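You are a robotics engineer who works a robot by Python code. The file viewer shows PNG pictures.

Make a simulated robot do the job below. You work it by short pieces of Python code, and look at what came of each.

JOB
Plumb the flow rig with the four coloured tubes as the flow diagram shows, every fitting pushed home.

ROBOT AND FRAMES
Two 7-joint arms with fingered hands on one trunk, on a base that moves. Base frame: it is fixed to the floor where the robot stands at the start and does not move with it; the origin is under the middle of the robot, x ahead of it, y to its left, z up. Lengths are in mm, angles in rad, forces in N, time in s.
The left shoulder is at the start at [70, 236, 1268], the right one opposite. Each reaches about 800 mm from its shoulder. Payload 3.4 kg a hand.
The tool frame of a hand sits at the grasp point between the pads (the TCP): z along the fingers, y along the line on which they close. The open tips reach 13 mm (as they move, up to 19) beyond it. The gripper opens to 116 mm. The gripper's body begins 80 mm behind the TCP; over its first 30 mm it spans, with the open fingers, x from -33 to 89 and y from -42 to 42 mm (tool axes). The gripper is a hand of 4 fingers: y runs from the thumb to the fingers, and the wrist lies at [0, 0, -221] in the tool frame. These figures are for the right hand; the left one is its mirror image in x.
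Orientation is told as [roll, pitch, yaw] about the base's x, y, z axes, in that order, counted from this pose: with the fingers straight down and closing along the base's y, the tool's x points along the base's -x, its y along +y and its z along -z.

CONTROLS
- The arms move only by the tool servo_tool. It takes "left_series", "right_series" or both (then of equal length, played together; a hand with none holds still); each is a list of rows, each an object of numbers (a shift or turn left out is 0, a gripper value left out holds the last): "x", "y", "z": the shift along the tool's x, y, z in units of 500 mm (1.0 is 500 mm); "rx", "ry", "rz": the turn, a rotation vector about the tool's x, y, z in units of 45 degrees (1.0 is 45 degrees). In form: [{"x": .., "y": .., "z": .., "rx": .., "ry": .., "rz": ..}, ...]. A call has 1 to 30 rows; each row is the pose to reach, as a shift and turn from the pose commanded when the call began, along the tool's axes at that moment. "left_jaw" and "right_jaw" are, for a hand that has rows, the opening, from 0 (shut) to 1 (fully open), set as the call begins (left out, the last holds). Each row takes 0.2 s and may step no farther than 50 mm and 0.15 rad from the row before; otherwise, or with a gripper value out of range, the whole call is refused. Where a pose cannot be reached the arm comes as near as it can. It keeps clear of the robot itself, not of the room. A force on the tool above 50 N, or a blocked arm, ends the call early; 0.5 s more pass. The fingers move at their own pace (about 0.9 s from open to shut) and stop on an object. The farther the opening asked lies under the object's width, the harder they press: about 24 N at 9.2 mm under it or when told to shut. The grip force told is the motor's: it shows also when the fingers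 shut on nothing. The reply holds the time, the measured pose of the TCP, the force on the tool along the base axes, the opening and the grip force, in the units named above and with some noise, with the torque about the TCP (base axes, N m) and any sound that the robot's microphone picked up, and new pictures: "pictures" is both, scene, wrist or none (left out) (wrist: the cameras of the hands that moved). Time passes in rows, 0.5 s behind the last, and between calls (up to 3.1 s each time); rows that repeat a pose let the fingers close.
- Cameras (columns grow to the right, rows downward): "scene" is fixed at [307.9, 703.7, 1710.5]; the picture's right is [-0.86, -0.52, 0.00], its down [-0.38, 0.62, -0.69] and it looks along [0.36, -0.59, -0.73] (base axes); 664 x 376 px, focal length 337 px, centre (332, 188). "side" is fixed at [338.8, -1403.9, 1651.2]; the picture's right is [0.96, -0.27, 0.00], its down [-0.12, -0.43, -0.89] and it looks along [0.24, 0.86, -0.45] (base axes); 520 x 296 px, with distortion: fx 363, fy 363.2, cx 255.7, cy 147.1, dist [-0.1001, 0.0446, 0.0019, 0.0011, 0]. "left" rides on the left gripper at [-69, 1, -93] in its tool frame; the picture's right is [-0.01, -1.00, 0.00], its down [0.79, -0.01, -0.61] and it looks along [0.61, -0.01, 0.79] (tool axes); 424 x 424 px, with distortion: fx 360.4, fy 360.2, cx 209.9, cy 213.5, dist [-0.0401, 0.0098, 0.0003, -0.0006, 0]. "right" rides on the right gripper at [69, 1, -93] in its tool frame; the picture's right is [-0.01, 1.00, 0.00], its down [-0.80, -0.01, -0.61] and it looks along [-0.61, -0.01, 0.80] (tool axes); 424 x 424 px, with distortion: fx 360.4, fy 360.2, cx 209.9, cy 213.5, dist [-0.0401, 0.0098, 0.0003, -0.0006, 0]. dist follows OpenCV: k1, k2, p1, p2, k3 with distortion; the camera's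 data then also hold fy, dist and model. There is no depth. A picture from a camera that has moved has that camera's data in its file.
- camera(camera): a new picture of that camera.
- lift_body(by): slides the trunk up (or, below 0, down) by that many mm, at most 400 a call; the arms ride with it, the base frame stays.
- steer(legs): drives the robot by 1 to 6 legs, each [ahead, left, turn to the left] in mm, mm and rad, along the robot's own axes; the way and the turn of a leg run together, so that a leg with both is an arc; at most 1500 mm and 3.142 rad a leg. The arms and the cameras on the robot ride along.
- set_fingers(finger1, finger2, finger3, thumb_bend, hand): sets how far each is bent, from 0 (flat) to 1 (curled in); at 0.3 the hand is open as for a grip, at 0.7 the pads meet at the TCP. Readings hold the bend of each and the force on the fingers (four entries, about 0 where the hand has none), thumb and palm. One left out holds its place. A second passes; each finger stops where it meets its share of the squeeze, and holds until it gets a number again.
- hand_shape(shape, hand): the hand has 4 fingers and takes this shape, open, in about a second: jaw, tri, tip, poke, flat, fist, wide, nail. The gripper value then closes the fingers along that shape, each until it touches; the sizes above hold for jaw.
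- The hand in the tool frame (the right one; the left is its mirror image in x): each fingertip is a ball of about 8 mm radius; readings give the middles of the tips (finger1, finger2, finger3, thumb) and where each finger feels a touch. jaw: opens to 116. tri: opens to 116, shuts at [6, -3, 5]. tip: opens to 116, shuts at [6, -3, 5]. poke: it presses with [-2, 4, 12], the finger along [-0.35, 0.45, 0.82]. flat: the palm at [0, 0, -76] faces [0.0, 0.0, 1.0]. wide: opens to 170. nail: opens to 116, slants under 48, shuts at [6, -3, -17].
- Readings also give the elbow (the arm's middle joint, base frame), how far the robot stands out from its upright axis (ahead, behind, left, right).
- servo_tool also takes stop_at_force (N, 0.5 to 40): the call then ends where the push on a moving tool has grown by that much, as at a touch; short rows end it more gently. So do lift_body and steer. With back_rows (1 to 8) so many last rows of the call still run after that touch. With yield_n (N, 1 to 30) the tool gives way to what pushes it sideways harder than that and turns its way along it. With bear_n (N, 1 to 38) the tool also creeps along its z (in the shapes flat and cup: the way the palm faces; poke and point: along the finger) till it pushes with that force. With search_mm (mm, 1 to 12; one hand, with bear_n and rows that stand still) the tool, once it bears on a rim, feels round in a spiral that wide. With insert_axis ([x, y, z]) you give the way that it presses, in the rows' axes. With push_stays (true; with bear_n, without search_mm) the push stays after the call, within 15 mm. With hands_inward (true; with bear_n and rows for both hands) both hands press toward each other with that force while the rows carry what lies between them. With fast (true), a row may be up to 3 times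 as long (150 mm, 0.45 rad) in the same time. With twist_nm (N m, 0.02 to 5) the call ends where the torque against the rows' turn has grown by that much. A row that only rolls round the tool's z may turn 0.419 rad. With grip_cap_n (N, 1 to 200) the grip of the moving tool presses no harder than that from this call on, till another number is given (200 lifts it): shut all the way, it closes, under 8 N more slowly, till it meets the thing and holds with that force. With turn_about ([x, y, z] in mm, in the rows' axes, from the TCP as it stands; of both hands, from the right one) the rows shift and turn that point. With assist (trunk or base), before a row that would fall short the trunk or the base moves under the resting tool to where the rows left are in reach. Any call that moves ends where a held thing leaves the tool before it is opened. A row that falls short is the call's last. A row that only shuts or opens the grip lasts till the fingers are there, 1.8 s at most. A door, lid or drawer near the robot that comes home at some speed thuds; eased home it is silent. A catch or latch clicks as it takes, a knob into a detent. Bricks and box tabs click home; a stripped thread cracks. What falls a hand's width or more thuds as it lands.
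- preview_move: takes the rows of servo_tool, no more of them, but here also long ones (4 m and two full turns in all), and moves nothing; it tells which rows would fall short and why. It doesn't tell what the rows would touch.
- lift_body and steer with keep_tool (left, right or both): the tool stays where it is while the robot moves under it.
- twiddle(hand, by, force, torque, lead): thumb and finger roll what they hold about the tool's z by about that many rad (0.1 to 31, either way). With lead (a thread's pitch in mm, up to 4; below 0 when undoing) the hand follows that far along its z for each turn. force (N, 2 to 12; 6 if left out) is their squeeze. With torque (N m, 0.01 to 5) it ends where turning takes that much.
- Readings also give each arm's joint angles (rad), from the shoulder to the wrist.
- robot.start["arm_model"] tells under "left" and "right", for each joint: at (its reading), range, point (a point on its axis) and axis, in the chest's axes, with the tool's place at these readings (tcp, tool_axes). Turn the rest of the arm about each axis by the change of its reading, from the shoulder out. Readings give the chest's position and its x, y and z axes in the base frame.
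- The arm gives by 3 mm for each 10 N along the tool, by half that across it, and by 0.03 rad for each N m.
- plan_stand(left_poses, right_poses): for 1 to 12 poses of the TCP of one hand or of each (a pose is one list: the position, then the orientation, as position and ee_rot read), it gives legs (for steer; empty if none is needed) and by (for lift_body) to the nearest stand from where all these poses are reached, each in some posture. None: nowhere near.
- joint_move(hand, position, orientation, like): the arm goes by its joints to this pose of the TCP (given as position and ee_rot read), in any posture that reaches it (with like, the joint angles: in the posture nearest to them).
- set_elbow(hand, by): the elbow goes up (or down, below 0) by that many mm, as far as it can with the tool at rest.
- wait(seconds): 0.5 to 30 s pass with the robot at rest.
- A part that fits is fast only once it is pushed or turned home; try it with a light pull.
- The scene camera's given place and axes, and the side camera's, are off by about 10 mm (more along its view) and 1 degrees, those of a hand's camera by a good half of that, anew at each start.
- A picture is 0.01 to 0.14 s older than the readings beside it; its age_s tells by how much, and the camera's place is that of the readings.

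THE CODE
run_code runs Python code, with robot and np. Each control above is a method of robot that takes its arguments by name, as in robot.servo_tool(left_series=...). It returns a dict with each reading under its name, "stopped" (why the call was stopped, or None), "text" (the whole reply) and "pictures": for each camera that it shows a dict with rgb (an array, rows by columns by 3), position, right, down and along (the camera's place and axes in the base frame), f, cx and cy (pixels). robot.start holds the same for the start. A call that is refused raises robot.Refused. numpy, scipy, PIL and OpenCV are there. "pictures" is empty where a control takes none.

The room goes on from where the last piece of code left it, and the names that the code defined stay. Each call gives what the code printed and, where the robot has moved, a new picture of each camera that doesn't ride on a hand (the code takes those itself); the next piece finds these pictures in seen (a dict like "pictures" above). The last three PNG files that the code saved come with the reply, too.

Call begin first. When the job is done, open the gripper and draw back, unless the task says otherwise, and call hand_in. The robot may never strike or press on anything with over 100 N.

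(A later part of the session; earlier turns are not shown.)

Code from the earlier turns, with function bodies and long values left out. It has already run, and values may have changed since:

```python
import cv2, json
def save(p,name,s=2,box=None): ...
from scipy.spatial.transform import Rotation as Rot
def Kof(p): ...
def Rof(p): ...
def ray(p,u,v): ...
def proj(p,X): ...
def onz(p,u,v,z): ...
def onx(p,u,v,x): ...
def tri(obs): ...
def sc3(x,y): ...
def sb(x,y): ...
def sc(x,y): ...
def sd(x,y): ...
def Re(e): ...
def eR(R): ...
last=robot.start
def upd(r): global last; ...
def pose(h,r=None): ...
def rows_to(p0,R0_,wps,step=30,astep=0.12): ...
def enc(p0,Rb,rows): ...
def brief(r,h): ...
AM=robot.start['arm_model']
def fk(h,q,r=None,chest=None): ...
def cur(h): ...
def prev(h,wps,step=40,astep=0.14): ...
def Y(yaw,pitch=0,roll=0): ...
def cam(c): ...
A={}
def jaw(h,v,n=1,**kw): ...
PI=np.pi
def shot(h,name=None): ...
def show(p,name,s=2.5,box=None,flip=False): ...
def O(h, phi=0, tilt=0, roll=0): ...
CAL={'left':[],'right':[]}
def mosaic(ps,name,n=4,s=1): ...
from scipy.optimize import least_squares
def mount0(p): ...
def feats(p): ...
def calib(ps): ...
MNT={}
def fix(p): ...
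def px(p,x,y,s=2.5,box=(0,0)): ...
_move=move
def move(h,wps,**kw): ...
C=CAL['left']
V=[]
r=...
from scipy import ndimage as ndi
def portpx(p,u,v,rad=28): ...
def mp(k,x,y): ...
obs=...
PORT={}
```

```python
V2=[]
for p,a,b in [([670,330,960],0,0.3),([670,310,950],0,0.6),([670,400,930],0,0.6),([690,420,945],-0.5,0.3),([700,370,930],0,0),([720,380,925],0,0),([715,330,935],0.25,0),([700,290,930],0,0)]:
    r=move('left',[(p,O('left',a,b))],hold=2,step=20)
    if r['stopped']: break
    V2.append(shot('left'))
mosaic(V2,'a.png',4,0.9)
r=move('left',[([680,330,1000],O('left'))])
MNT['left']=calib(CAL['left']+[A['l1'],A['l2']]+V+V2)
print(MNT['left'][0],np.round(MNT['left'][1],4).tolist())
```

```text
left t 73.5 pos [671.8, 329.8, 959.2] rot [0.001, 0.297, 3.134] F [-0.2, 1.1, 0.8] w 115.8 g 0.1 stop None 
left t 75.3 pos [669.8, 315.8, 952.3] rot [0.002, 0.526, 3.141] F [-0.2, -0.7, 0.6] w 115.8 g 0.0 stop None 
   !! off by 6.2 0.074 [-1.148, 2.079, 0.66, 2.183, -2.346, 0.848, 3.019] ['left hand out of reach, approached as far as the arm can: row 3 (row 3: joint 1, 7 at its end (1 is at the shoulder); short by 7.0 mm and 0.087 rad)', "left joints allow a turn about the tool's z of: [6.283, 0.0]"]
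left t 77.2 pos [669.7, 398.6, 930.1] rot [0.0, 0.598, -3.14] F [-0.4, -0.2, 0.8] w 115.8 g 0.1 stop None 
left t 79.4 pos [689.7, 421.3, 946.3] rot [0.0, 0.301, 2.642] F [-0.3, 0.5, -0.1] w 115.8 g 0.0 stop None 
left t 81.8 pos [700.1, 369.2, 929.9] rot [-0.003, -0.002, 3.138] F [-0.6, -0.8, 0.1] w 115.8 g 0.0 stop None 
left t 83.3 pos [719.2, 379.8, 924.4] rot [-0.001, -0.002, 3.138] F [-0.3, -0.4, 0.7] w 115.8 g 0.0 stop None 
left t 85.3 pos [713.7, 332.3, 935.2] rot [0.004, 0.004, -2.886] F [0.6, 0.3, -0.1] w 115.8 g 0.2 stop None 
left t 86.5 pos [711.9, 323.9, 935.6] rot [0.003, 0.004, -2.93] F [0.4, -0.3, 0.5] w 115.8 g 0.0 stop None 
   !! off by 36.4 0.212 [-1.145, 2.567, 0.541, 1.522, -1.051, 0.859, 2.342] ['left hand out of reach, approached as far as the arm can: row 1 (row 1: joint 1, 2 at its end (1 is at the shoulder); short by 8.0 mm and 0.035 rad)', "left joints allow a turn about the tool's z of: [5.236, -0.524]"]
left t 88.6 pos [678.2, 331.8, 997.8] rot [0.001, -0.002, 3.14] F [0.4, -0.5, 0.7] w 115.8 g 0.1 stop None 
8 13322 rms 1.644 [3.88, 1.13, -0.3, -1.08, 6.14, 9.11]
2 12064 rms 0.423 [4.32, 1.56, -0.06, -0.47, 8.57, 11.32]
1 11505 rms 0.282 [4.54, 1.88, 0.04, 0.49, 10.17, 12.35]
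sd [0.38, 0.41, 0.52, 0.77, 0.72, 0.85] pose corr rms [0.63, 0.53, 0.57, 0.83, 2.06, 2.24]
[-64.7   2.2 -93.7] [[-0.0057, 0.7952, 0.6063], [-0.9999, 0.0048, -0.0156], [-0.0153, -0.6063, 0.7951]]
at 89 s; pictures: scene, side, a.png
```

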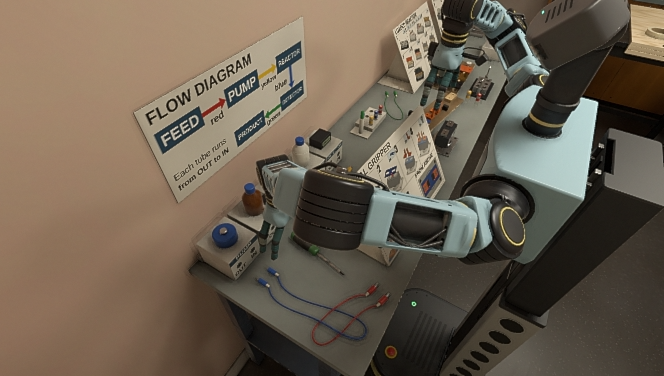

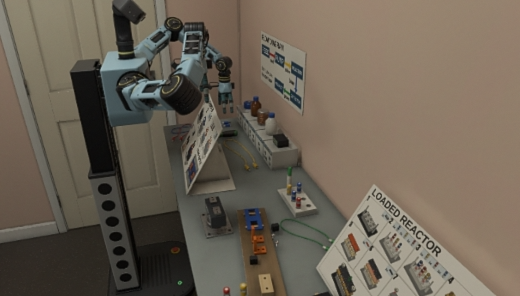

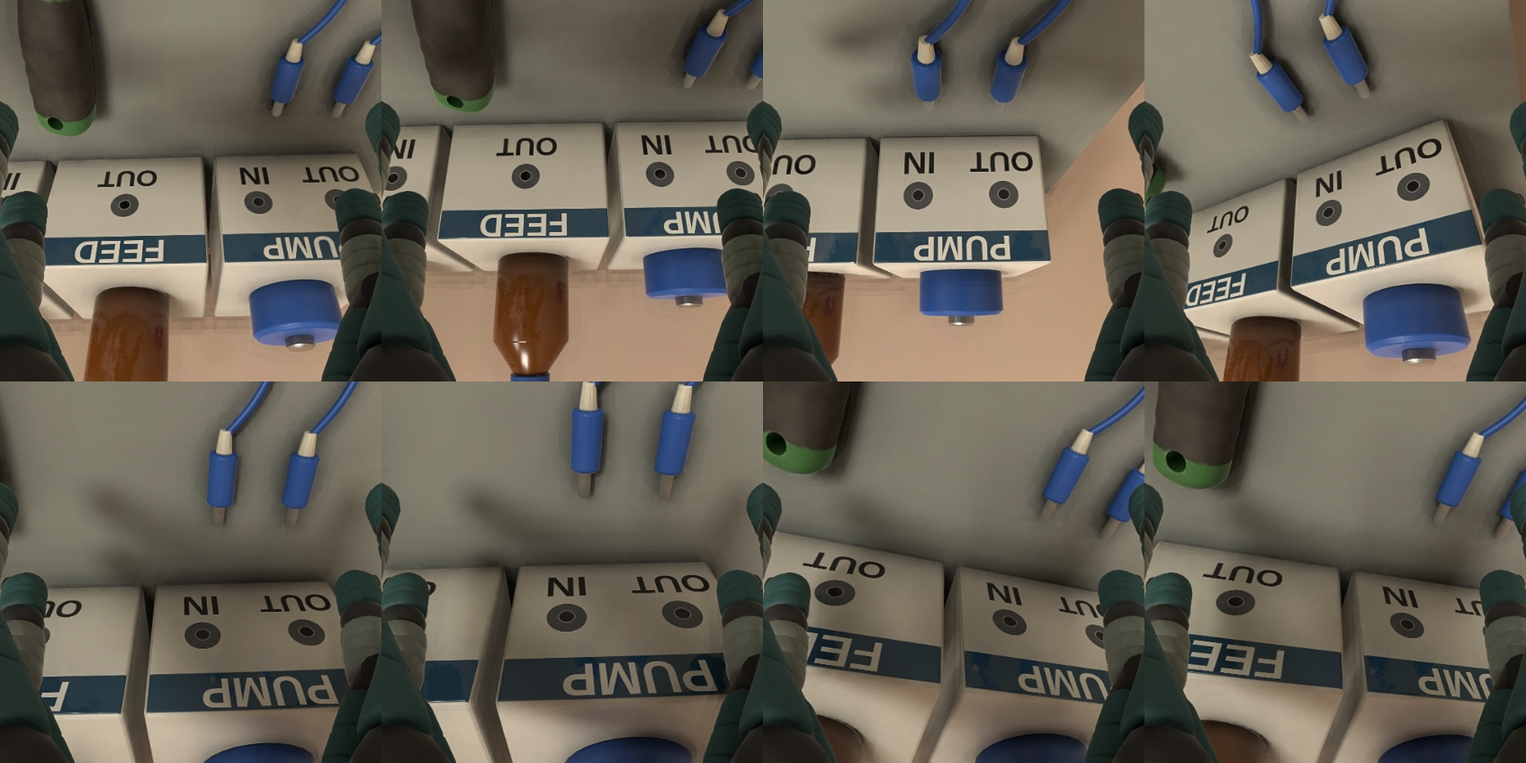

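```python
def findport(X,ps,verbose=True,dmax=9):
    X=np.array(X,float)
    for it in range(2):
        L=[]
        for p in ps:
            f=fix(p); u,v=proj(f,X)[0]
            if not(25<u<399 and 25<v<399): continue
            w=abs(proj(f,X+[0,9,0])[0]-proj(f,X-[0,9,0])[0])[0]
            q=portpx(f,u,v,rad=int(w*.85))
            if q is None or abs(q[2]/w-1)>0.15 or np.hypot(q[0]-u,q[1]-v)>dmax: continue
            L.append((f,q[0],q[1]))
        if len(L)<2: print('too few',len(L)); return X,L
        X,e=tri(L)
    if verbose: print(X,e)
    return X,L
for n,X in {'Pout':[766,432,906],'Pin':[766,377.5,906],'Fout':[766,287,906],'Rin':[766,197,906]}.items():
    print(n,end=' '); PORT[n],_=findport(X,V+V2)
def ik(h,p,R,q0,chest,w0=0.02,extra=None):
    lo,hi=np.array(AM[h]['range']).T
    def f(q):
        a,b,pts=fk(h,q,chest=chest)
        r=np.r_[(a-p),300*Rot.from_matrix(R.T@b).as_rotvec(),w0*(q-q0)]
        if extra: r=np.r_[r,extra(pts)]
        return r
    s=least_squares(f,np.clip(q0,lo+1e-3,hi-1e-3),bounds=(lo,hi),max_nfev=60)
    return s.x,np.linalg.norm(s.fun[:6]),np.min(np.r_[s.x-lo,hi-s.x])
def scan(h,p,R,chest,wr=1):
    # postures along the elbow circle
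    sg=1 if h=='left' else -1
    S_=chest[0]+chest[1]@np.array(AM[h]['point'][1]); W=np.array(p)-221*R[:,2]
    u=(W-S_);d=np.linalg.norm(u);u/=d
    up=np.array([0,0,1.])-u*u[2];up/=np.linalg.norm(up); out=np.cross(up,u)*sg
    res=[]
    for sw in (30,45,60,75,90,110,135):
        e=up*np.cos(np.radians(sw))+out*np.sin(np.radians(sw)); nrm=np.cross(u,e)
        best=None
        for q0 in ([-0.5,1.8,0.7,1.7,-1.2,1.2,2.],[0.8,0.6,1.,1.5,-1.5,1.5,1.]) if h=='left' else ([1.5,.8,-1.2,1.7,2,-1.5,0.],[1.2,.4,-1.2,1.2,1.5,-1.5,0.]):
            q,err,mg=ik(h,np.array(p,float),R,np.array(q0),chest,extra=lambda pts:[0.3*np.dot(pts[3]-S_,nrm)])
            if best is None or err<best[1]: best=(q,err,mg)
        q,err,mg=best; el=fk(h,q,chest=chest)[2][3]
        print('   sw',sw,'err %.1f margin %.2f'%(err,mg),np.round(q,2).tolist(),'elbow',el)
for cz in (1268,1180):
  for y in (430,287,145):
    print('chest z',cz,'port y',y); scan('left',[731,y,911],O('left'),(np.array([194,60,cz]),np.eye(3)))
```

```text
Pout [765.7 433.6 905.6] [0.9, 0.6, 1.4, 0.3, 1.1, 0.6, 0.8]
Pin [766.5 377.5 906.1] [1.0, 0.6, 0.8, 0.3, 0.5, 1.5, 0.5, 0.9, 0.7, 0.4, 0.8, 0.6]
Fout [768.2 285.6 906.5] [1.0, 0.3, 0.5, 1.5, 0.9, 0.6, 0.7]
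Rin too few 1
chest z 1268 port y 430
   sw 30 err 8.3 margin 0.00 [0.66, 0.33, -0.01, 1.15, -2.86, 1.84, 1.44] elbow [ 444.   383.7 1082.7]
   sw 45 err 0.0 margin 0.03 [1.82, 0.71, -2.54, 1.21, -1.01, 0.93, 1.79] elbow [ 478.6  460.9 1300.5]
   sw 60 err 0.0 margin 0.34 [1.67, 0.82, -2.23, 1.21, -1.27, 1.06, 1.86] elbow [ 465.   480.1 1272.4]
   sw 75 err 0.0 margin 0.71 [1.46, 0.89, -1.85, 1.21, -1.5, 1.2, 1.89] elbow [ 452.4  491.  1239.8]
   sw 90 err 0.0 margin 0.66 [1.21, 0.91, -1.45, 1.21, -1.72, 1.34, 1.88] elbow [ 441.7  492.9 1204.8]
   sw 110 err 0.0 margin 0.48 [0.91, 0.83, -0.94, 1.21, -2.01, 1.52, 1.83] elbow [ 431.7  481.1 1158.6]
   sw 135 err 0.0 margin 0.29 [0.69, 0.63, -0.44, 1.21, -2.38, 1.72, 1.69] elbow [ 427.5  445.9 1109.3]
chest z 1268 port y 287
   sw 30 err 8.4 margin 0.00 [0.64, 0.15, -0.23, 1.28, -2.86, 1.89, 1.76] elbow [ 446.3  330.6 1067.9]
   sw 45 err 11.9 margin 0.00 [0.66, 0.15, -0.24, 1.25, -2.86, 1.89, 1.75] elbow [ 450.3  329.6 1071.4]
   sw 60 err 0.0 margin 0.35 [1.69, 0.58, -2.21, 1.34, -1.31, 1.04, 2.22] elbow [ 503.3  425.8 1279.9]
   sw 75 err 0.0 margin 0.66 [1.5, 0.66, -1.91, 1.34, -1.53, 1.19, 2.25] elbow [ 493.1  441.5 1243.8]
   sw 90 err 0.0 margin 0.66 [1.29, 0.69, -1.57, 1.34, -1.74, 1.34, 2.24] elbow [ 482.   446.9 1205.1]
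   sw 110 err 0.0 margin 0.47 [1.01, 0.64, -1.13, 1.34, -2.02, 1.54, 2.17] elbow [ 467.   437.7 1154. ]
   sw 135 err 0.0 margin 0.26 [0.75, 0.46, -0.66, 1.34, -2.38, 1.75, 2.02] elbow [ 450.6  401.8 1099.6]
chest z 1268 port y 145
   sw 30 err 8.3 margin 0.00 [0.75, -0.06, -0.46, 1.11, -2.86, 1.83, 2.03] elbow [ 465.7  265.3 1086.6]
   sw 45 err 12.0 margin 0.00 [0.77, -0.07, -0.46, 1.08, -2.86, 1.82, 2.03] elbow [ 469.2  262.9 1091. ]
   sw 60 err 0.0 margin 0.40 [1.63, 0.22, -2.16, 1.18, -1.26, 1.07, 2.43] elbow [ 534.   332.1 1270.5]
   sw 75 err 0.0 margin 0.54 [1.49, 0.29, -1.91, 1.18, -1.5, 1.21, 2.46] elbow [ 529.8  347.7 1238.8]
   sw 90 err 0.0 margin 0.55 [1.34, 0.32, -1.65, 1.18, -1.72, 1.34, 2.45] elbow [ 522.3  355.  1204.7]
   sw 110 err 0.0 margin 0.49 [1.13, 0.3, -1.3, 1.18, -2.01, 1.52, 2.4] elbow [ 507.9  350.9 1159.7]
   sw 135 err 0.0 margin 0.30 [0.89, 0.19, -0.89, 1.18, -2.38, 1.71, 2.27] elbow [ 485.7  324.6 1111.8]
chest z 1180 port y 430
   sw 30 err 0.1 margin 0.00 [-0.97, 2.57, 0.27, 1.32, -0.68, 0.96, 1.67] elbow [ 469.8  437.6 1289.5]
   sw 45 err 0.0 margin 0.10 [-1.05, 2.42, 0.5, 1.32, -0.94, 1.06, 1.79] elbow [ 459.5  465.4 1266.4]
   sw 60 err 0.0 margin 0.23 [1.95, 0.86, -2.34, 1.32, -1.19, 1.19, 1.87] elbow [ 449.8  488.1 1234.6]
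   sw 75 err 0.0 margin 0.61 [1.72, 0.95, -1.96, 1.32, -1.42, 1.34, 1.91] elbow [ 442.1  501.8 1197.6]
   sw 90 err 0.0 margin 0.51 [1.43, 0.98, -1.52, 1.32, -1.63, 1.49, 1.92] elbow [ 436.9  505.8 1157.9]
   sw 110 err 0.0 margin 0.32 [1.07, 0.9, -0.96, 1.32, -1.91, 1.69, 1.88] elbow [ 434.5  495.3 1105.5]
   sw 135 err 0.0 margin 0.10 [0.82, 0.69, -0.44, 1.32, -2.3, 1.91, 1.74] elbow [ 439.2  459.4 1049.6]
chest z 1180 port y 287
   sw 30 err 3.5 margin 0.00 [-1.14, 2.57, 0.76, 1.46, -1.1, 1.09, 2.19] elbow [ 488.3  427.4 1262.1]
   sw 45 err 0.0 margin 0.06 [2.05, 0.5, -2.5, 1.44, -0.97, 1.02, 2.13] elbow [ 492.2  410.1 1276.4]
   sw 60 err 0.0 margin 0.33 [1.91, 0.63, -2.23, 1.44, -1.21, 1.17, 2.22] elbow [ 489.1  436.8 1241.7]
   sw 75 err 0.0 margin 0.65 [1.7, 0.71, -1.92, 1.44, -1.43, 1.33, 2.26] elbow [ 485.3  453.6 1201.4]
   sw 90 err 0.0 margin 0.51 [1.47, 0.74, -1.57, 1.44, -1.64, 1.49, 2.27] elbow [ 481.   459.4 1158.1]
   sw 110 err 0.0 margin 0.30 [1.16, 0.69, -1.11, 1.44, -1.91, 1.71, 2.22] elbow [ 475.   449.3 1100.9]
   sw 135 err 0.0 margin 0.07 [0.88, 0.5, -0.64, 1.44, -2.29, 1.94, 2.08] elbow [ 468.   410.3 1040. ]
chest z 1180 port y 145
   sw 30 err 16.7 margin 0.00 [0.86, -0.1, -0.41, 1.18, -2.86, 2.01, 2.03] elbow [ 485.   257.9 1024.5]
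   sw 45 err 0.0 margin 0.21 [1.95, 0.18, -2.35, 1.29, -0.93, 1.07, 2.36] elbow [ 522.   323.7 1263.9]
   sw 60 err 0.0 margin 0.45 [1.82, 0.28, -2.12, 1.29, -1.18, 1.2, 2.44] elbow [ 526.4  347.3 1232.9]
   sw 75 err 0.0 margin 0.52 [1.66, 0.35, -1.87, 1.29, -1.41, 1.34, 2.49] elbow [ 527.6  362.7 1196.7]
   sw 90 err 0.0 margin 0.51 [1.49, 0.38, -1.6, 1.29, -1.63, 1.49, 2.49] elbow [ 525.6  368.7 1157.9]
   sw 110 err 0.0 margin 0.32 [1.25, 0.34, -1.25, 1.29, -1.92, 1.69, 2.45] elbow [ 518.   361.5 1106.7]
   sw 135 err 0.0 margin 0.11 [1.01, 0.2, -0.84, 1.29, -2.3, 1.9, 2.32] elbow [ 502.3  329.7 1052.1]
at 89 s; pictures: none, as the robot has not moved
```

```python
r=move('left',[([620,370,1100],O('left')),([600,380,1200],O('left'))])
r=upd(robot.steer(legs=[[-300,0,0]]))
print(r['robot x, y, heading'],r['left_position'],r['left_joint angles'],r['left_elbow'],r['stopped'])
def chest(r=None):
    r=r or last
    return np.array(r['chest position'],float),np.array(r['chest axes']).T
p=np.array([330,330,1180.])
scan('left',p,O('left'),chest())
```

```text
left t 91.0 pos [600.0, 380.1, 1201.2] rot [0.003, 0.0, 3.14] F [0.6, -0.2, 0.7] w 115.8 g 0.1 stop None 
[-103.5, 55.6, -0.0] [301.4, 379.1, 1202.5] [-0.232, 2.149, 0.466, 1.922, -0.981, 1.538, 2.114] [27.4, 518.0, 1416.5] None
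   sw 30 err 0.7 margin 0.00 [-0.28, 2.57, 0.3, 1.87, -0.67, 1.22, 2.0] elbow [  56.   436.7 1484.6]
   sw 45 err 0.0 margin 0.09 [-0.32, 2.47, 0.39, 1.87, -0.77, 1.28, 2.08] elbow [  60.7  456.  1468.5]
   sw 60 err 0.0 margin 0.29 [-0.47, 2.28, 0.63, 1.87, -0.96, 1.43, 2.21] elbow [  72.7  491.2 1426.9]
   sw 75 err 0.0 margin 0.40 [-0.74, 2.13, 0.99, 1.87, -1.14, 1.61, 2.31] elbow [  88.3  514.2 1378.5]
   sw 90 err 0.0 margin 0.00 [-1.15, 2.06, 1.49, 1.87, -1.3, 1.79, 2.38] elbow [ 106.1  523.1 1327.7]
   sw 110 err 1.4 margin 0.00 [-1.15, 2.06, 1.49, 1.86, -1.29, 1.79, 2.38] elbow [ 107.3  522.3 1328.2]
   sw 135 err 6.9 margin 0.00 [-1.15, 2.09, 1.48, 1.84, -1.29, 1.8, 2.38] elbow [ 112.5  518.3 1330.4]
at 94 s; pictures: scene, side
```

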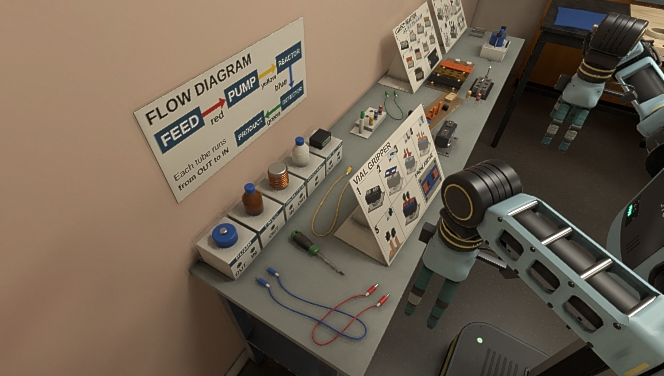

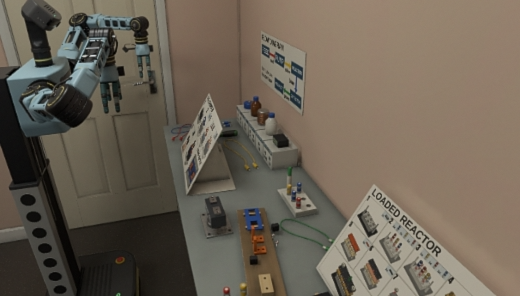

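```python
try:
    r=upd(robot.joint_move(hand='left',position=[290,330,1150],orientation=[0,0,PI],like=[2.0,1.0,-1.8,1.9,-1.3,1.65,2.35]))
    brief(r,'left'); print(r['left_joint angles'],r['left_elbow'],r['chest position'])
except robot.Refused as e: print('refused',e)
```

```text
left t 96.9 pos [289.3, 328.9, 1150.8] rot [-0.001, -0.001, -3.14] F [-0.3, 0.1, -0.7] w 115.8 g 0.1 stop None 
[2.016, 1.223, -1.714, 2.093, -1.302, 1.733, 2.456] [74.6, 544.6, 1316.3] [-101.1, 59.5, 1266.7]
at 97 s; pictures: scene, side
```

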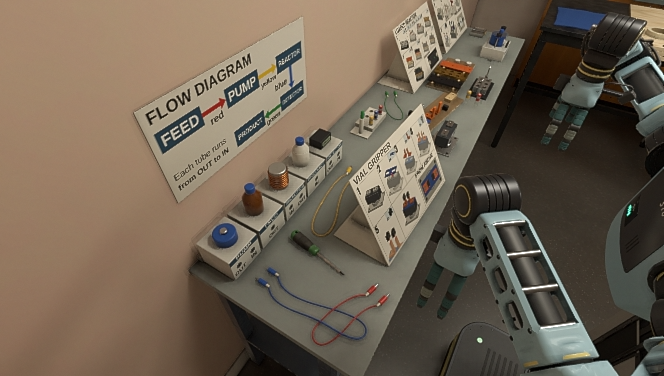

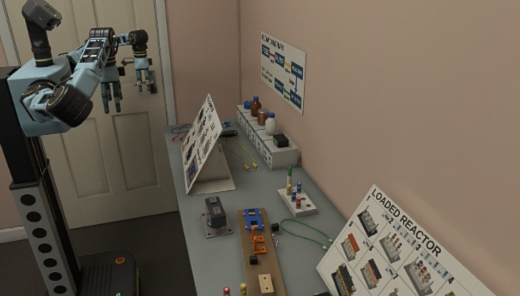

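```python
def quad(a,b,c,d,n=22,m=22):
    a,b,c,d=map(lambda v:np.array(v,float),(a,b,c,d))
    return np.array([(a*(1-u)+b*u)*(1-v)+(c*(1-u)+d*u)*v for u in np.linspace(0,1,n) for v in np.linspace(0,1,m)])
OBS={'easel':np.vstack([quad([429,195,860],[405,-223,860],[569,190,1123],[546,-228,1123],43,31),quad([623,188,860],[598,-230,860],[530,192,1040],[505,-226,1040])]),
 'mods':np.vstack([quad([766,464,860],[775,-130,860],[766,464,948],[775,-130,948],60,10),quad([766,464,948],[775,-130,948],[876,464,948],[885,-130,948],60,8)]),
 'bottles':np.array([[x+30*np.cos(a),y+30*np.sin(a),z] for x,y in((824,286),(826,168),(828,49)) for a in np.linspace(0,6.28,16) for z in np.linspace(950,1050,8)])}
def segd(Pn,a,b):
    d=b-a;t=np.clip((Pn-a)@d/max(d@d,1e-9),0,1);return np.linalg.norm(Pn-a-t[:,None]*d,axis=1).min()
def clear(h,q=None,ch=None,tool=None):
    q=last[h+'_joint angles'] if q is None else q
    p,R,pts=fk(h,q,chest=ch or chest()); sg=-1 if h=='left' else 1
    caps={'upper':(pts[1],pts[3],58),'elbow':(pts[3],pts[3],82),'fore':(pts[3],pts[5],52),'wrist':(pts[5],pts[5],58),'hand':(pts[5],p-95*R[:,2],46),'cam':(p+R@[sg*72,0,-97],p+R@[sg*40,0,-120],24)}
    out={}
    for o,Pn in OBS.items():
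        d={k:segd(Pn,a,b)-rr for k,(a,b,rr) in caps.items()}; k=min(d,key=d.get); out[o]=(k,int(d[k]))
    return out
r=move('left',[([310,330,1210],O('left'))])
r=upd(robot.steer(legs=[[290,-180,0]]))
print(r['robot x, y, heading'],r['left_position'],r['left_joint angles'],r['left_elbow'],r['stopped'],clear('left'),clear('right'))
r=move('left',[([690,130,1200],O('left',-0.6)),([690,130,1150],O('left',-PI/2))],hold=2)
print(r['left_joint angles'],r['left_elbow'],clear('left'))
show(shot('left','c1'),'a.png')
```

```text
left t 98.0 pos [308.7, 333.4, 1209.6] rot [-0.001, -0.001, -3.141] F [-0.7, 0.8, -0.1] w 115.8 g 0.0 stop None 
[188.5, -119.6, -0.007] [606.9, 146.8, 1209.6] [2.079, 1.124, -1.634, 1.923, -1.222, 1.861, 2.419] [387.4, 349.6, 1336.7] None {'easel': ('hand', 139), 'mods': ('hand', 348), 'bottles': ('hand', 274)} {'easel': ('hand', 188), 'mods': ('hand', 470), 'bottles': ('hand', 508)}
left t 104.0 pos [687.1, 133.3, 1149.7] rot [0.001, 0.007, 1.57] F [0.0, -0.8, 0.7] w 115.8 g 0.0 stop None 
[1.848, 0.922, -1.614, 1.639, -1.386, 1.73, 0.731] [439.8, 312.4, 1316.8] {'easel': ('hand', 123), 'mods': ('hand', 264), 'bottles': ('hand', 181)}
at 104 s; pictures: scene, side, a.png
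```

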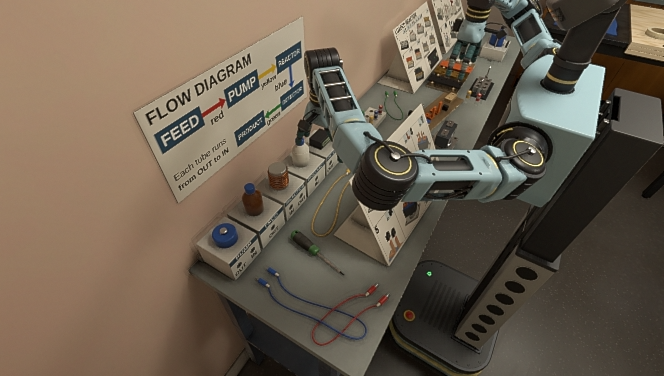

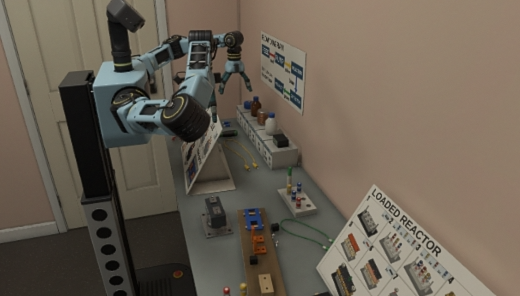

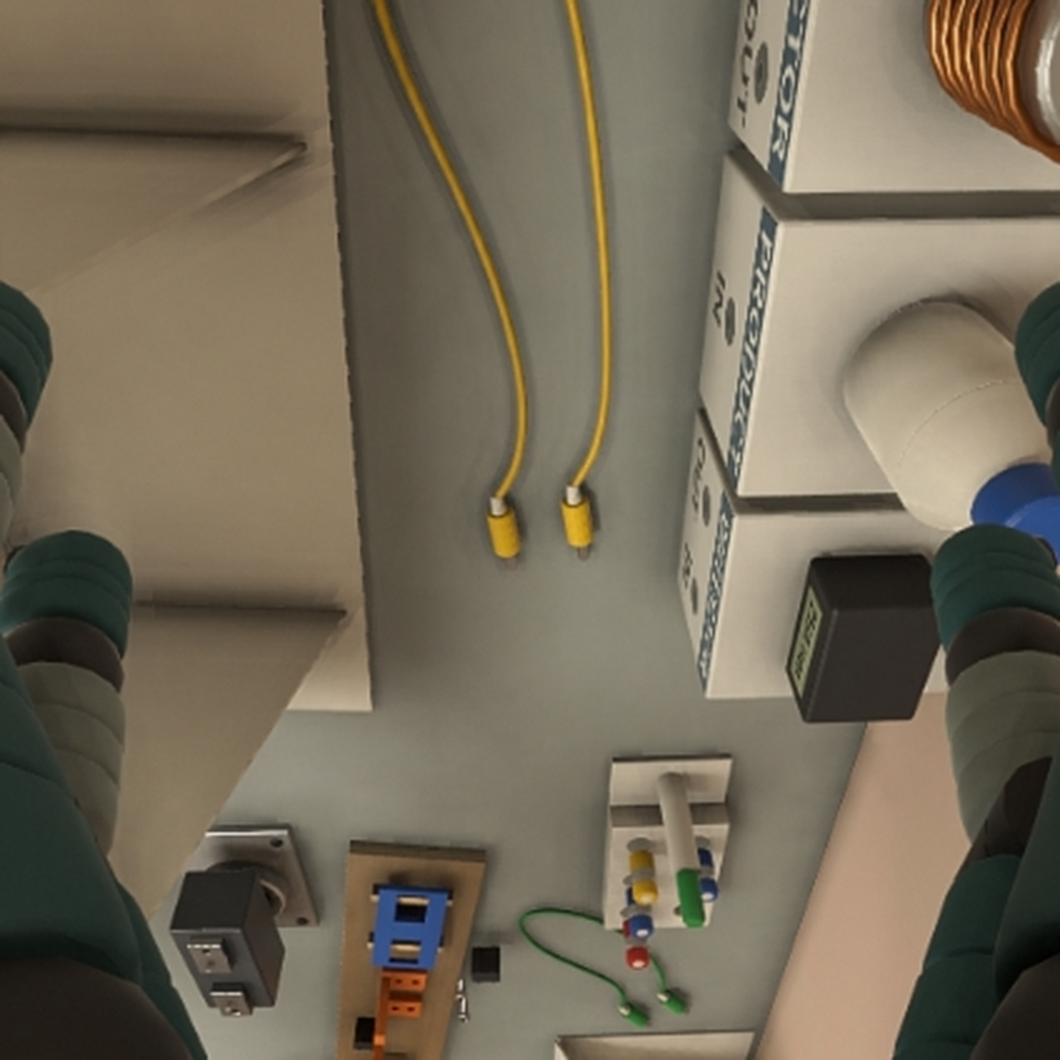

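```python
c1=A['c1']
for n,(x,y) in {'y1 rel':(573,486),'y1 front':(580,543),'y2 rel':(498,498),'y2 front':(507,556)}.items(): print(n,onz(*px(c1,x,y),866))
for n,(x,y) in {'det bot':(699,405),'base back':(372,710),'base back2':(324,0),'rack':(612,758),'g1':(672,1000),'g2':(634,1016),'gloop':(520,922),'easel2':(556,1040)}.items(): print(n,onz(*px(c1,x,y),862))
def post(h,p,R,ch,sw):
    S_=ch[0]+ch[1]@np.array(AM[h]['point'][1]); W=np.array(p)-221*R[:,2]
    u=(W-S_);u/=np.linalg.norm(u); up=np.array([0,0,1.])-u*u[2];up/=np.linalg.norm(up); out=np.cross(up,u)
    e=up*np.cos(np.radians(sw))+out*np.sin(np.radians(sw)); nrm=np.cross(u,e)
    return ik(h,np.array(p,float),R,np.array([1.7,0.7,-1.9,1.4,-1.3,1.2,1.6]),ch,extra=lambda pts:[0.3*np.dot(pts[3]-S_,nrm)])
for name,p,R in [('y2',[672,-58,872],O('left',-PI/2)),('y1',[712,-55,872],O('left',-PI/2)),('Din',[740,-99,911],O('left')),('Rin',[735,197,911],O('left'))]:
  for by in (-120,-270):
    for cz in (1268,1340):
        ch=(np.array([200,by,cz]),np.eye(3)); s=''
        for sw in (50,65,80):
            q,err,mg=post('left',p,R,ch,sw); s+=' | sw%d err %.0f mg %.2f %s'%(sw,err,mg,clear('left',q,ch)['easel'])
        print(name,by,cz,s)
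```

```text
y1 rel [716.4 -62.4 866. ]
y1 front [721.5 -99.4 866. ]
y2 rel [678.2 -69.7 866. ]
y2 front [ 682.5 -108.1  866. ]
det bot [776.1 -17.8 862. ]
base back [ 596.5 -235.7  862. ]
base back2 [616.8 153.8 862. ]
rack [ 751.1 -285.3  862. ]
g1 [ 829.1 -635.3  862. ]
g2 [ 796.8 -666.3  862. ]
gloop [ 690.1 -493.9  862. ]
easel2 [ 725.2 -715.1  862. ]
y2 -120 1268  | sw50 err 0 mg 0.21 ('fore', 24) | sw65 err 0 mg 0.43 ('fore', 13) | sw80 err 0 mg 0.67 ('fore', -4)
y2 -120 1340  | sw50 err 0 mg 0.16 ('fore', 28) | sw65 err 0 mg 0.39 ('fore', 20) | sw80 err 0 mg 0.63 ('fore', 6)
y2 -270 1268  | sw50 err 0 mg 0.10 ('fore', 18) | sw65 err 0 mg 0.38 ('fore', 3) | sw80 err 0 mg 0.72 ('fore', -17)
y2 -270 1340  | sw50 err 0 mg 0.14 ('fore', 25) | sw65 err 0 mg 0.42 ('fore', 12) | sw80 err 0 mg 0.73 ('fore', -3)
y1 -120 1268  | sw50 err 0 mg 0.22 ('fore', 37) | sw65 err 0 mg 0.45 ('fore', 23) | sw80 err 0 mg 0.67 ('fore', 3)
y1 -120 1340  | sw50 err 0 mg 0.18 ('fore', 41) | sw65 err 0 mg 0.42 ('fore', 31) | sw80 err 0 mg 0.57 ('fore', 17)
y1 -270 1268  | sw50 err 0 mg 0.15 ('fore', 34) | sw65 err 0 mg 0.43 ('fore', 16) | sw80 err 0 mg 0.75 ('fore', -5)
y1 -270 1340  | sw50 err 0 mg 0.19 ('fore', 42) | sw65 err 0 mg 0.46 ('fore', 28) | sw80 err 0 mg 0.76 ('fore', 10)
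Din -120 1268  | sw50 err 0 mg 0.27 ('fore', 59) | sw65 err 0 mg 0.44 ('elbow', 46) | sw80 err 0 mg 0.49 ('elbow', 21)
Din -120 1340  | sw50 err 0 mg 0.21 ('fore', 64) | sw65 err 0 mg 0.34 ('fore', 56) | sw80 err 0 mg 0.38 ('fore', 45)
Din -270 1268  | sw50 err 0 mg 0.20 ('fore', 68) | sw65 err 0 mg 0.46 ('fore', 51) | sw80 err 0 mg 0.66 ('fore', 28)
Din -270 1340  | sw50 err 0 mg 0.21 ('fore', 78) | sw65 err 0 mg 0.47 ('fore', 64) | sw80 err 0 mg 0.72 ('fore', 47)
Rin -120 1268  | sw50 err 0 mg 0.12 ('fore', 56) | sw65 err 0 mg 0.44 ('fore', 47) | sw80 err 0 mg 0.76 ('fore', 36)
Rin -120 1340  | sw50 err 0 mg 0.21 ('fore', 63) | sw65 err 0 mg 0.52 ('fore', 54) | sw80 err 0 mg 0.86 ('fore', 42)
Rin -270 1268  | sw50 err 0 mg 0.18 ('fore', 32) | sw65 err 0 mg 0.53 ('fore', 20) | sw80 err 0 mg 0.74 ('fore', 6)
Rin -270 1340  | sw50 err 0 mg 0.35 ('fore', 41) | sw65 err 0 mg 0.66 ('fore', 33) | sw80 err 0 mg 0.66 ('fore', 24)
at 104 s; pictures: none, as the robot has not moved
```

```python
def swivel(h='left'):
    p,R,pts=fk(h,last[h+'_joint angles']); S_,E,W=pts[1],pts[3],pts[5]
    u=(W-S_);u/=np.linalg.norm(u); up=np.array([0,0,1.])-u*u[2];up/=np.linalg.norm(up); out=np.cross(up,u)
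    return np.degrees(np.arctan2((E-S_)@out,(E-S_)@up))
def st(h='left'):
    print('   q',last[h+'_joint angles'],'elbow',last[h+'_elbow'],'sw %.0f'%swivel(h),'chest',last['chest position'],clear(h))
r=upd(robot.lift_body(by=70))
r=move('left',[([700,130,1180],O('left',0))],hold=1); st()
r=move('left',[([700,150,1090],O('left',0))],hold=1); st()
V3=[shot('left')]
r=move('left',[([705,40,1060],O('left',0))],hold=1); st()
V3.append(shot('left'))
mosaic(V3,'a.png',2,1.5)
```

```text
left t 109.3 pos [698.0, 129.4, 1178.8] rot [-0.004, 0.0, 3.139] F [0.6, 0.0, 0.2] w 115.8 g 0.0 stop None 
   q [1.824, 0.895, -1.714, 1.623, -1.415, 1.621, 2.293] elbow [450.1, 310.8, 1384.7] sw 85 chest [192.9, -122.2, 1338.7] {'easel': ('cam', 141), 'mods': ('hand', 290), 'bottles': ('hand', 203)}
left t 110.7 pos [699.8, 151.8, 1092.6] rot [0.0, 0.005, -3.135] F [-0.2, 0.9, 0.2] w 115.8 g 0.0 stop None 
   q [1.669, 0.948, -1.772, 1.632, -1.525, 1.44, 2.258] elbow [444.0, 320.4, 1351.3] sw 83 chest [192.9, -121.9, 1338.8] {'easel': ('cam', 65), 'mods': ('hand', 205), 'bottles': ('hand', 124)}
left t 112.7 pos [705.9, 39.1, 1058.1] rot [-0.001, -0.004, 3.143] F [-0.3, 0.2, -0.1] w 115.8 g 0.1 stop None 
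   q [1.625, 0.644, -1.813, 1.548, -1.52, 1.365, 2.47] elbow [498.6, 257.3, 1341.2] sw 80 chest [192.7, -120.7, 1336.1] {'easel': ('cam', 55), 'mods': ('hand', 171), 'bottles': ('hand', 94)}
at 113 s; pictures: scene, side, a.png
```

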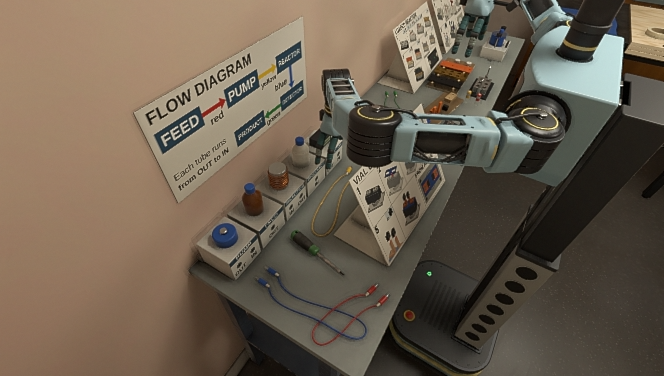

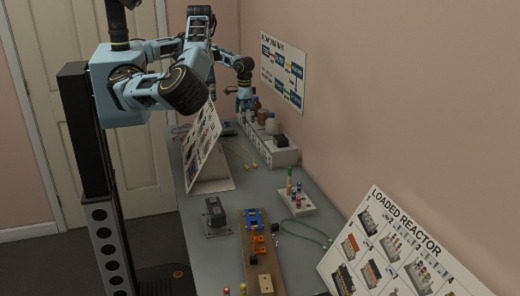

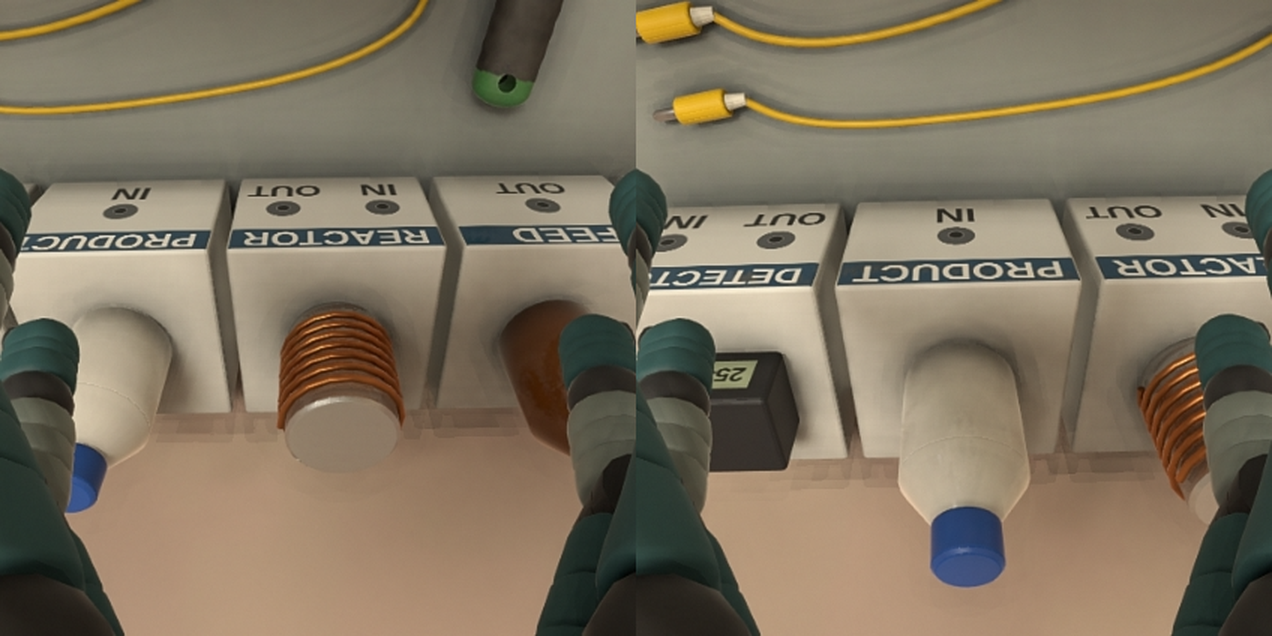

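```python
r=upd(robot.set_elbow(hand='left',by=50)); st()
for p in ([705,170,1000],[705,170,960],[705,100,960],[708,20,960],[708,-70,965],[700,-70,1020]):
    r=move('left',[(p,O('left',0))],hold=2,step=20); st()
    if r['stopped'] or min(v[1] for v in clear('left').values())<20: break
    V3.append(shot('left'))
mosaic(V3[2:],'a.png',3,1.1)
for n,X in {'Rin':[770.5,194,906],'Rout':[771.5,138,906],'PRin':[774,46,906],'Dout':[776,-46,906],'Din':[777,-102,906]}.items():
    print(n,end=' '); PORT[n],_=findport(X,V3+V2+V)
```

```text
q [1.861, 0.562, -2.145, 1.552, -1.295, 1.175, 2.438] elbow [499.1, 234.1, 1390.9] sw 63 chest [191.2, -122.3, 1336.3] {'easel': ('cam', 53), 'mods': ('hand', 172), 'bottles': ('hand', 96)}
left t 116.4 pos [705.7, 171.1, 999.8] rot [0.001, -0.004, 3.143] F [-0.2, 0.5, 0.1] w 115.8 g 0.1 stop None 
   q [1.714, 0.834, -2.161, 1.487, -1.419, 1.103, 2.162] elbow [463.7, 301.4, 1354.3] sw 66 chest [193.0, -121.4, 1343.3] {'easel': ('cam', 46), 'mods': ('hand', 115), 'bottles': ('hand', 56)}
left t 118.0 pos [704.2, 168.5, 959.1] rot [-0.004, 0.0, 3.133] F [0.5, 0.5, -0.2] w 115.8 g 0.1 stop None 
   q [1.623, 0.794, -2.171, 1.436, -1.452, 1.019, 2.166] elbow [468.6, 290.5, 1337.5] sw 64 chest [192.9, -121.3, 1343.3] {'easel': ('cam', 62), 'mods': ('hand', 81), 'bottles': ('hand', 47)}
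left t 119.7 pos [708.4, 99.9, 961.3] rot [0.003, 0.005, -3.14] F [-0.2, -0.6, -0.1] w 115.8 g 0.0 stop None 
   q [1.607, 0.658, -2.138, 1.449, -1.468, 1.028, 2.334] elbow [492.9, 261.2, 1336.4] sw 65 chest [193.9, -122.7, 1344.7] {'easel': ('cam', 66), 'mods': ('hand', 82), 'bottles': ('hand', 57)}
left t 122.0 pos [705.9, 20.3, 959.6] rot [-0.001, -0.007, -3.14] F [0.0, 0.5, 0.1] w 115.8 g 0.0 stop None 
   q [1.566, 0.447, -2.112, 1.37, -1.452, 1.04, 2.47] elbow [516.3, 211.4, 1333.2] sw 66 chest [192.8, -121.9, 1348.8] {'easel': ('cam', 71), 'mods': ('hand', 80), 'bottles': ('hand', 50)}
left t 125.0 pos [706.5, -70.3, 964.9] rot [-0.002, 0.003, -3.138] F [0.2, 0.2, 0.5] w 115.8 g 0.2 stop None 
   q [1.527, 0.204, -2.058, 1.222, -1.436, 1.087, 2.576] elbow [532.0, 142.1, 1322.3] sw 68 chest [192.2, -123.5, 1348.5] {'easel': ('cam', 73), 'mods': ('hand', 86), 'bottles': ('hand', 98)}
left t 126.8 pos [701.6, -67.3, 1020.4] rot [-0.001, 0.004, 3.137] F [0.6, 0.0, -0.5] w 115.8 g 0.2 stop None 
   q [1.646, 0.274, -2.018, 1.363, -1.407, 1.169, 2.609] elbow [531.5, 160.5, 1356.4] sw 68 chest [192.3, -123.5, 1348.5] {'easel': ('cam', 47), 'mods': ('hand', 138), 'bottles': ('hand', 114)}
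Rin [769.9 193.1 905.9] [0.1, 0.5, 0.4, 0.4]
Rout [772.  136.8 904.8] [0.3, 0.6, 0.5, 0.3, 0.8]
PRin [772.5  45.  907.2] [0.2, 1.3, 0.6, 0.4, 0.6]
Dout [773.8 -46.7 907.7] [1.2, 0.4, 0.6, 0.6]
Din [ 776.1 -102.3  905.7] [0.4, 0.4]
at 127 s; pictures: scene, side, a.png
```

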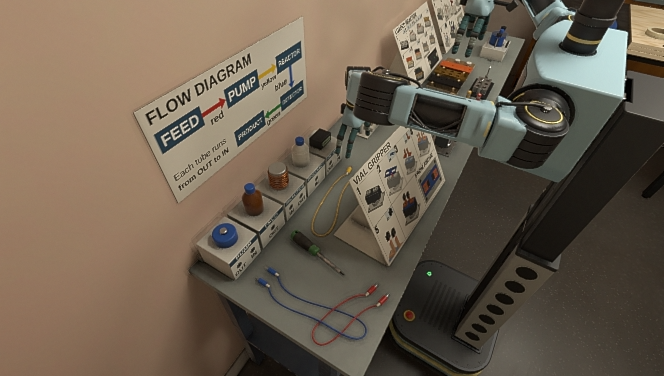

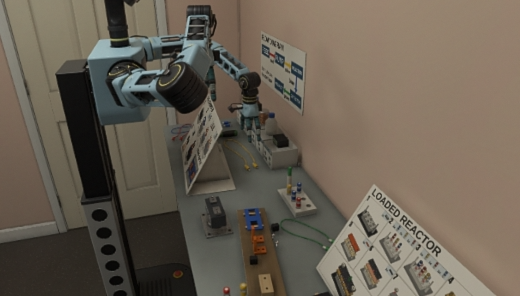

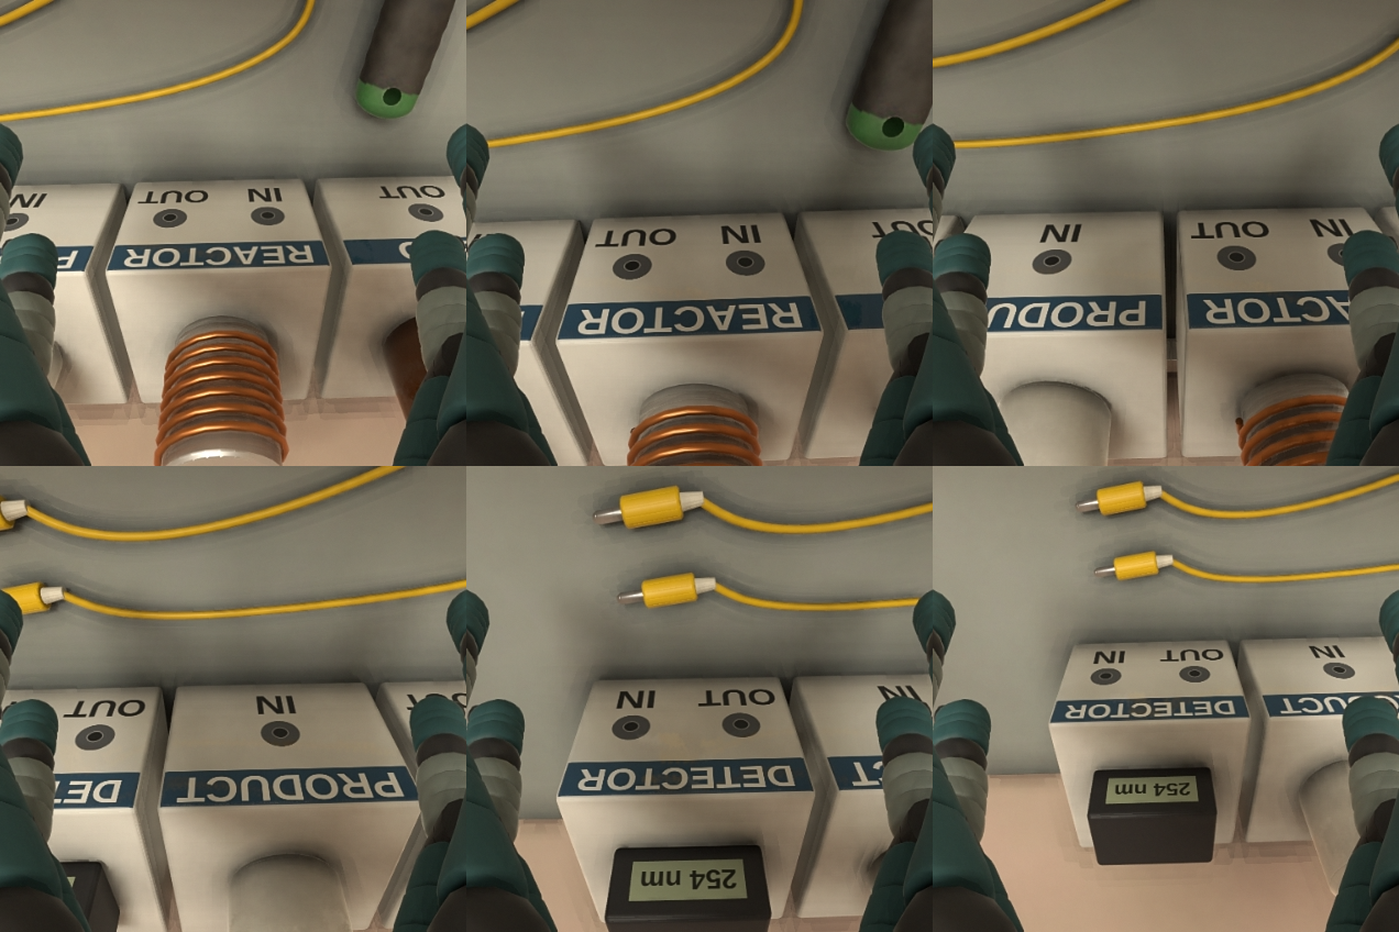

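```python
ys=np.array([PORT[k][1] for k in PORT]);xs=np.array([PORT[k][0] for k in PORT]); fit=np.polyfit(ys,xs,1); print(fit.round(4).tolist())
PHI=float(-np.arctan(fit[0]))
for k in PORT: PORT[k]=np.array([np.polyval(fit,PORT[k][1]),PORT[k][1],906.1])
print(PORT,PHI)
r=move('left',[([710,-60,1190],O('left',0)),([680,130,1200],O('left',0))]); st()
r=upd(robot.steer(legs=[[0,180,0]])); print(r['robot x, y, heading'],r['left_position'],r['stopped']); st()
l2=A['l2']
for n,(x,y) in {'r1 tip':(306,484),'r1 front':(372,494),'r1 rear':(492,517),'r1 rel':(534,527),'r2 tip':(331,313),'r2 front':(405,329),'r2 rear':(538,360),'r2 rel':(587,371)}.items(): print(n,onz(*px(l2,x,y),866))
for bx in (190,100):
  for cz in (1268,1340):
    ch=(np.array([bx,60,cz]),np.eye(3)); s=''
    for sw in (50,65,80):
        q,err,mg=post('left',[440,310,873],O('left',-1.75),ch,sw); s+=' | sw%d err %.0f mg %.2f %s'%(sw,err,mg,clear('left',q,ch)['easel'])
    print(bx,cz,s,q.round(2).tolist())
```

```text
[-0.0186, 773.6541]
{'Pin': array([766.6, 377.5, 906.1]), 'Pout': array([765.6, 433.6, 906.1]), 'Fout': array([768.3, 285.6, 906.1]), 'Rin': array([770.1, 193.1, 906.1]), 'Rout': array([771.1, 136.8, 906.1]), 'PRin': array([772.8,  45. , 906.1]), 'Dout': array([774.5, -46.7, 906.1]), 'Din': array([ 775.6, -102.3,  906.1])} 0.018617278989013924
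left t 130.8 pos [677.7, 129.5, 1199.7] rot [0.003, -0.003, -3.14] F [0.4, -0.2, 0.2] w 115.8 g 0.0 stop None 
   q [2.026, 0.923, -1.925, 1.709, -1.299, 1.55, 2.313] elbow [432.7, 315.2, 1419.9] sw 78 chest [192.3, -121.5, 1347.0] {'easel': ('cam', 154), 'mods': ('hand', 314), 'bottles': ('hand', 229)}
[190.4, 54.5, 0.004] [678.9, 304.5, 1201.3] None
   q [2.025, 0.92, -1.923, 1.709, -1.299, 1.548, 2.314] elbow [432.4, 492.3, 1423.6] sw 78 chest [192.8, 51.8, 1348.3] {'easel': ('hand', 188), 'mods': ('hand', 315), 'bottles': ('hand', 229)}
r1 tip [428.  260.2 866. ]
r1 front [430.7 274.1 866. ]
r1 rear [436.9 300.  866. ]
r1 rel [439.7 309.3 866. ]
r2 tip [389.  270.5 866. ]
r2 front [392.3 284.2 866. ]
r2 rear [398.9 309.7 866. ]
r2 rel [401.3 319.5 866. ]
190 1268  | sw50 err 13 mg 0.00 ('hand', 64) | sw65 err 4 mg 0.00 ('hand', 73) | sw80 err 0 mg 0.07 ('hand', 77) [1.37, 1.36, -2.16, 2.44, -2.24, 1.14, 1.07]
190 1340  | sw50 err 6 mg 0.00 ('hand', 72) | sw65 err 0 mg 0.10 ('hand', 77) | sw80 err 0 mg 0.28 ('hand', 77) [0.95, 1.23, -1.9, 2.23, -2.39, 1.04, 1.09]
100 1268  | sw50 err 5 mg 0.00 ('hand', 73) | sw65 err 0 mg 0.11 ('hand', 77) | sw80 err 0 mg 0.35 ('hand', 77) [1.35, 1.18, -1.96, 2.16, -1.99, 1.14, 0.91]
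100 1340  | sw50 err 1 mg 0.00 ('hand', 76) | sw65 err 0 mg 0.25 ('hand', 77) | sw80 err 0 mg 0.54 ('hand', 77) [1.09, 1.08, -1.86, 1.97, -2.13, 1.04, 0.91]
at 133 s; pictures: scene, side
```

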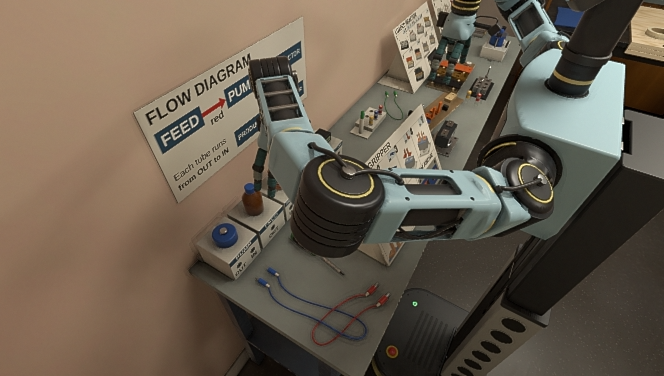

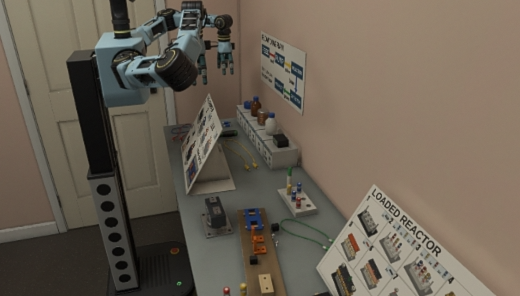

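```python
r=upd(robot.steer(legs=[[-30,0,0]])); r=upd(robot.lift_body(by=-25))
def dirv(a): return np.array([np.cos(a),np.sin(a),0.])
phi=-1.805
r=move('left',[([600,340,1150],O('left',-0.8)),([470,330,1050],O('left',phi))]); st()
r=move('left',[([439,308,905],O('left',phi))],hold=2,step=20); st()
h1=shot('left')
r=move('left',[([445,335,895],O('left',phi))],hold=2,step=20)
h2=shot('left')
mosaic([h1,h2],'a.png',2,1.8)
```

```text
left t 138.8 pos [469.0, 330.5, 1048.4] rot [-0.004, 0.003, 1.338] F [-0.1, 0.4, -0.6] w 115.8 g 0.0 stop None 
   q [1.773, 1.499, -2.007, 2.47, -1.749, 1.41, 0.75] elbow [279.0, 561.3, 1324.5] sw 86 chest [162.2, 57.1, 1325.3] {'easel': ('hand', 125), 'mods': ('hand', 313), 'bottles': ('hand', 296)}
left t 141.2 pos [439.3, 309.1, 905.5] rot [0.002, 0.002, 1.341] F [0.3, -1.1, -0.2] w 115.8 g 0.1 stop None 
   q [1.358, 1.262, -2.145, 2.307, -2.197, 1.075, 0.998] elbow [328.0, 545.1, 1286.2] sw 77 chest [161.3, 56.5, 1324.6] {'easel': ('hand', 83), 'mods': ('hand', 288), 'bottles': ('wrist', 307)}
left t 142.6 pos [444.0, 335.0, 895.9] rot [-0.001, -0.003, 1.33] F [0.1, 0.1, -0.7] w 115.8 g 0.1 stop None
at 143 s; pictures: scene, side, a.png
```

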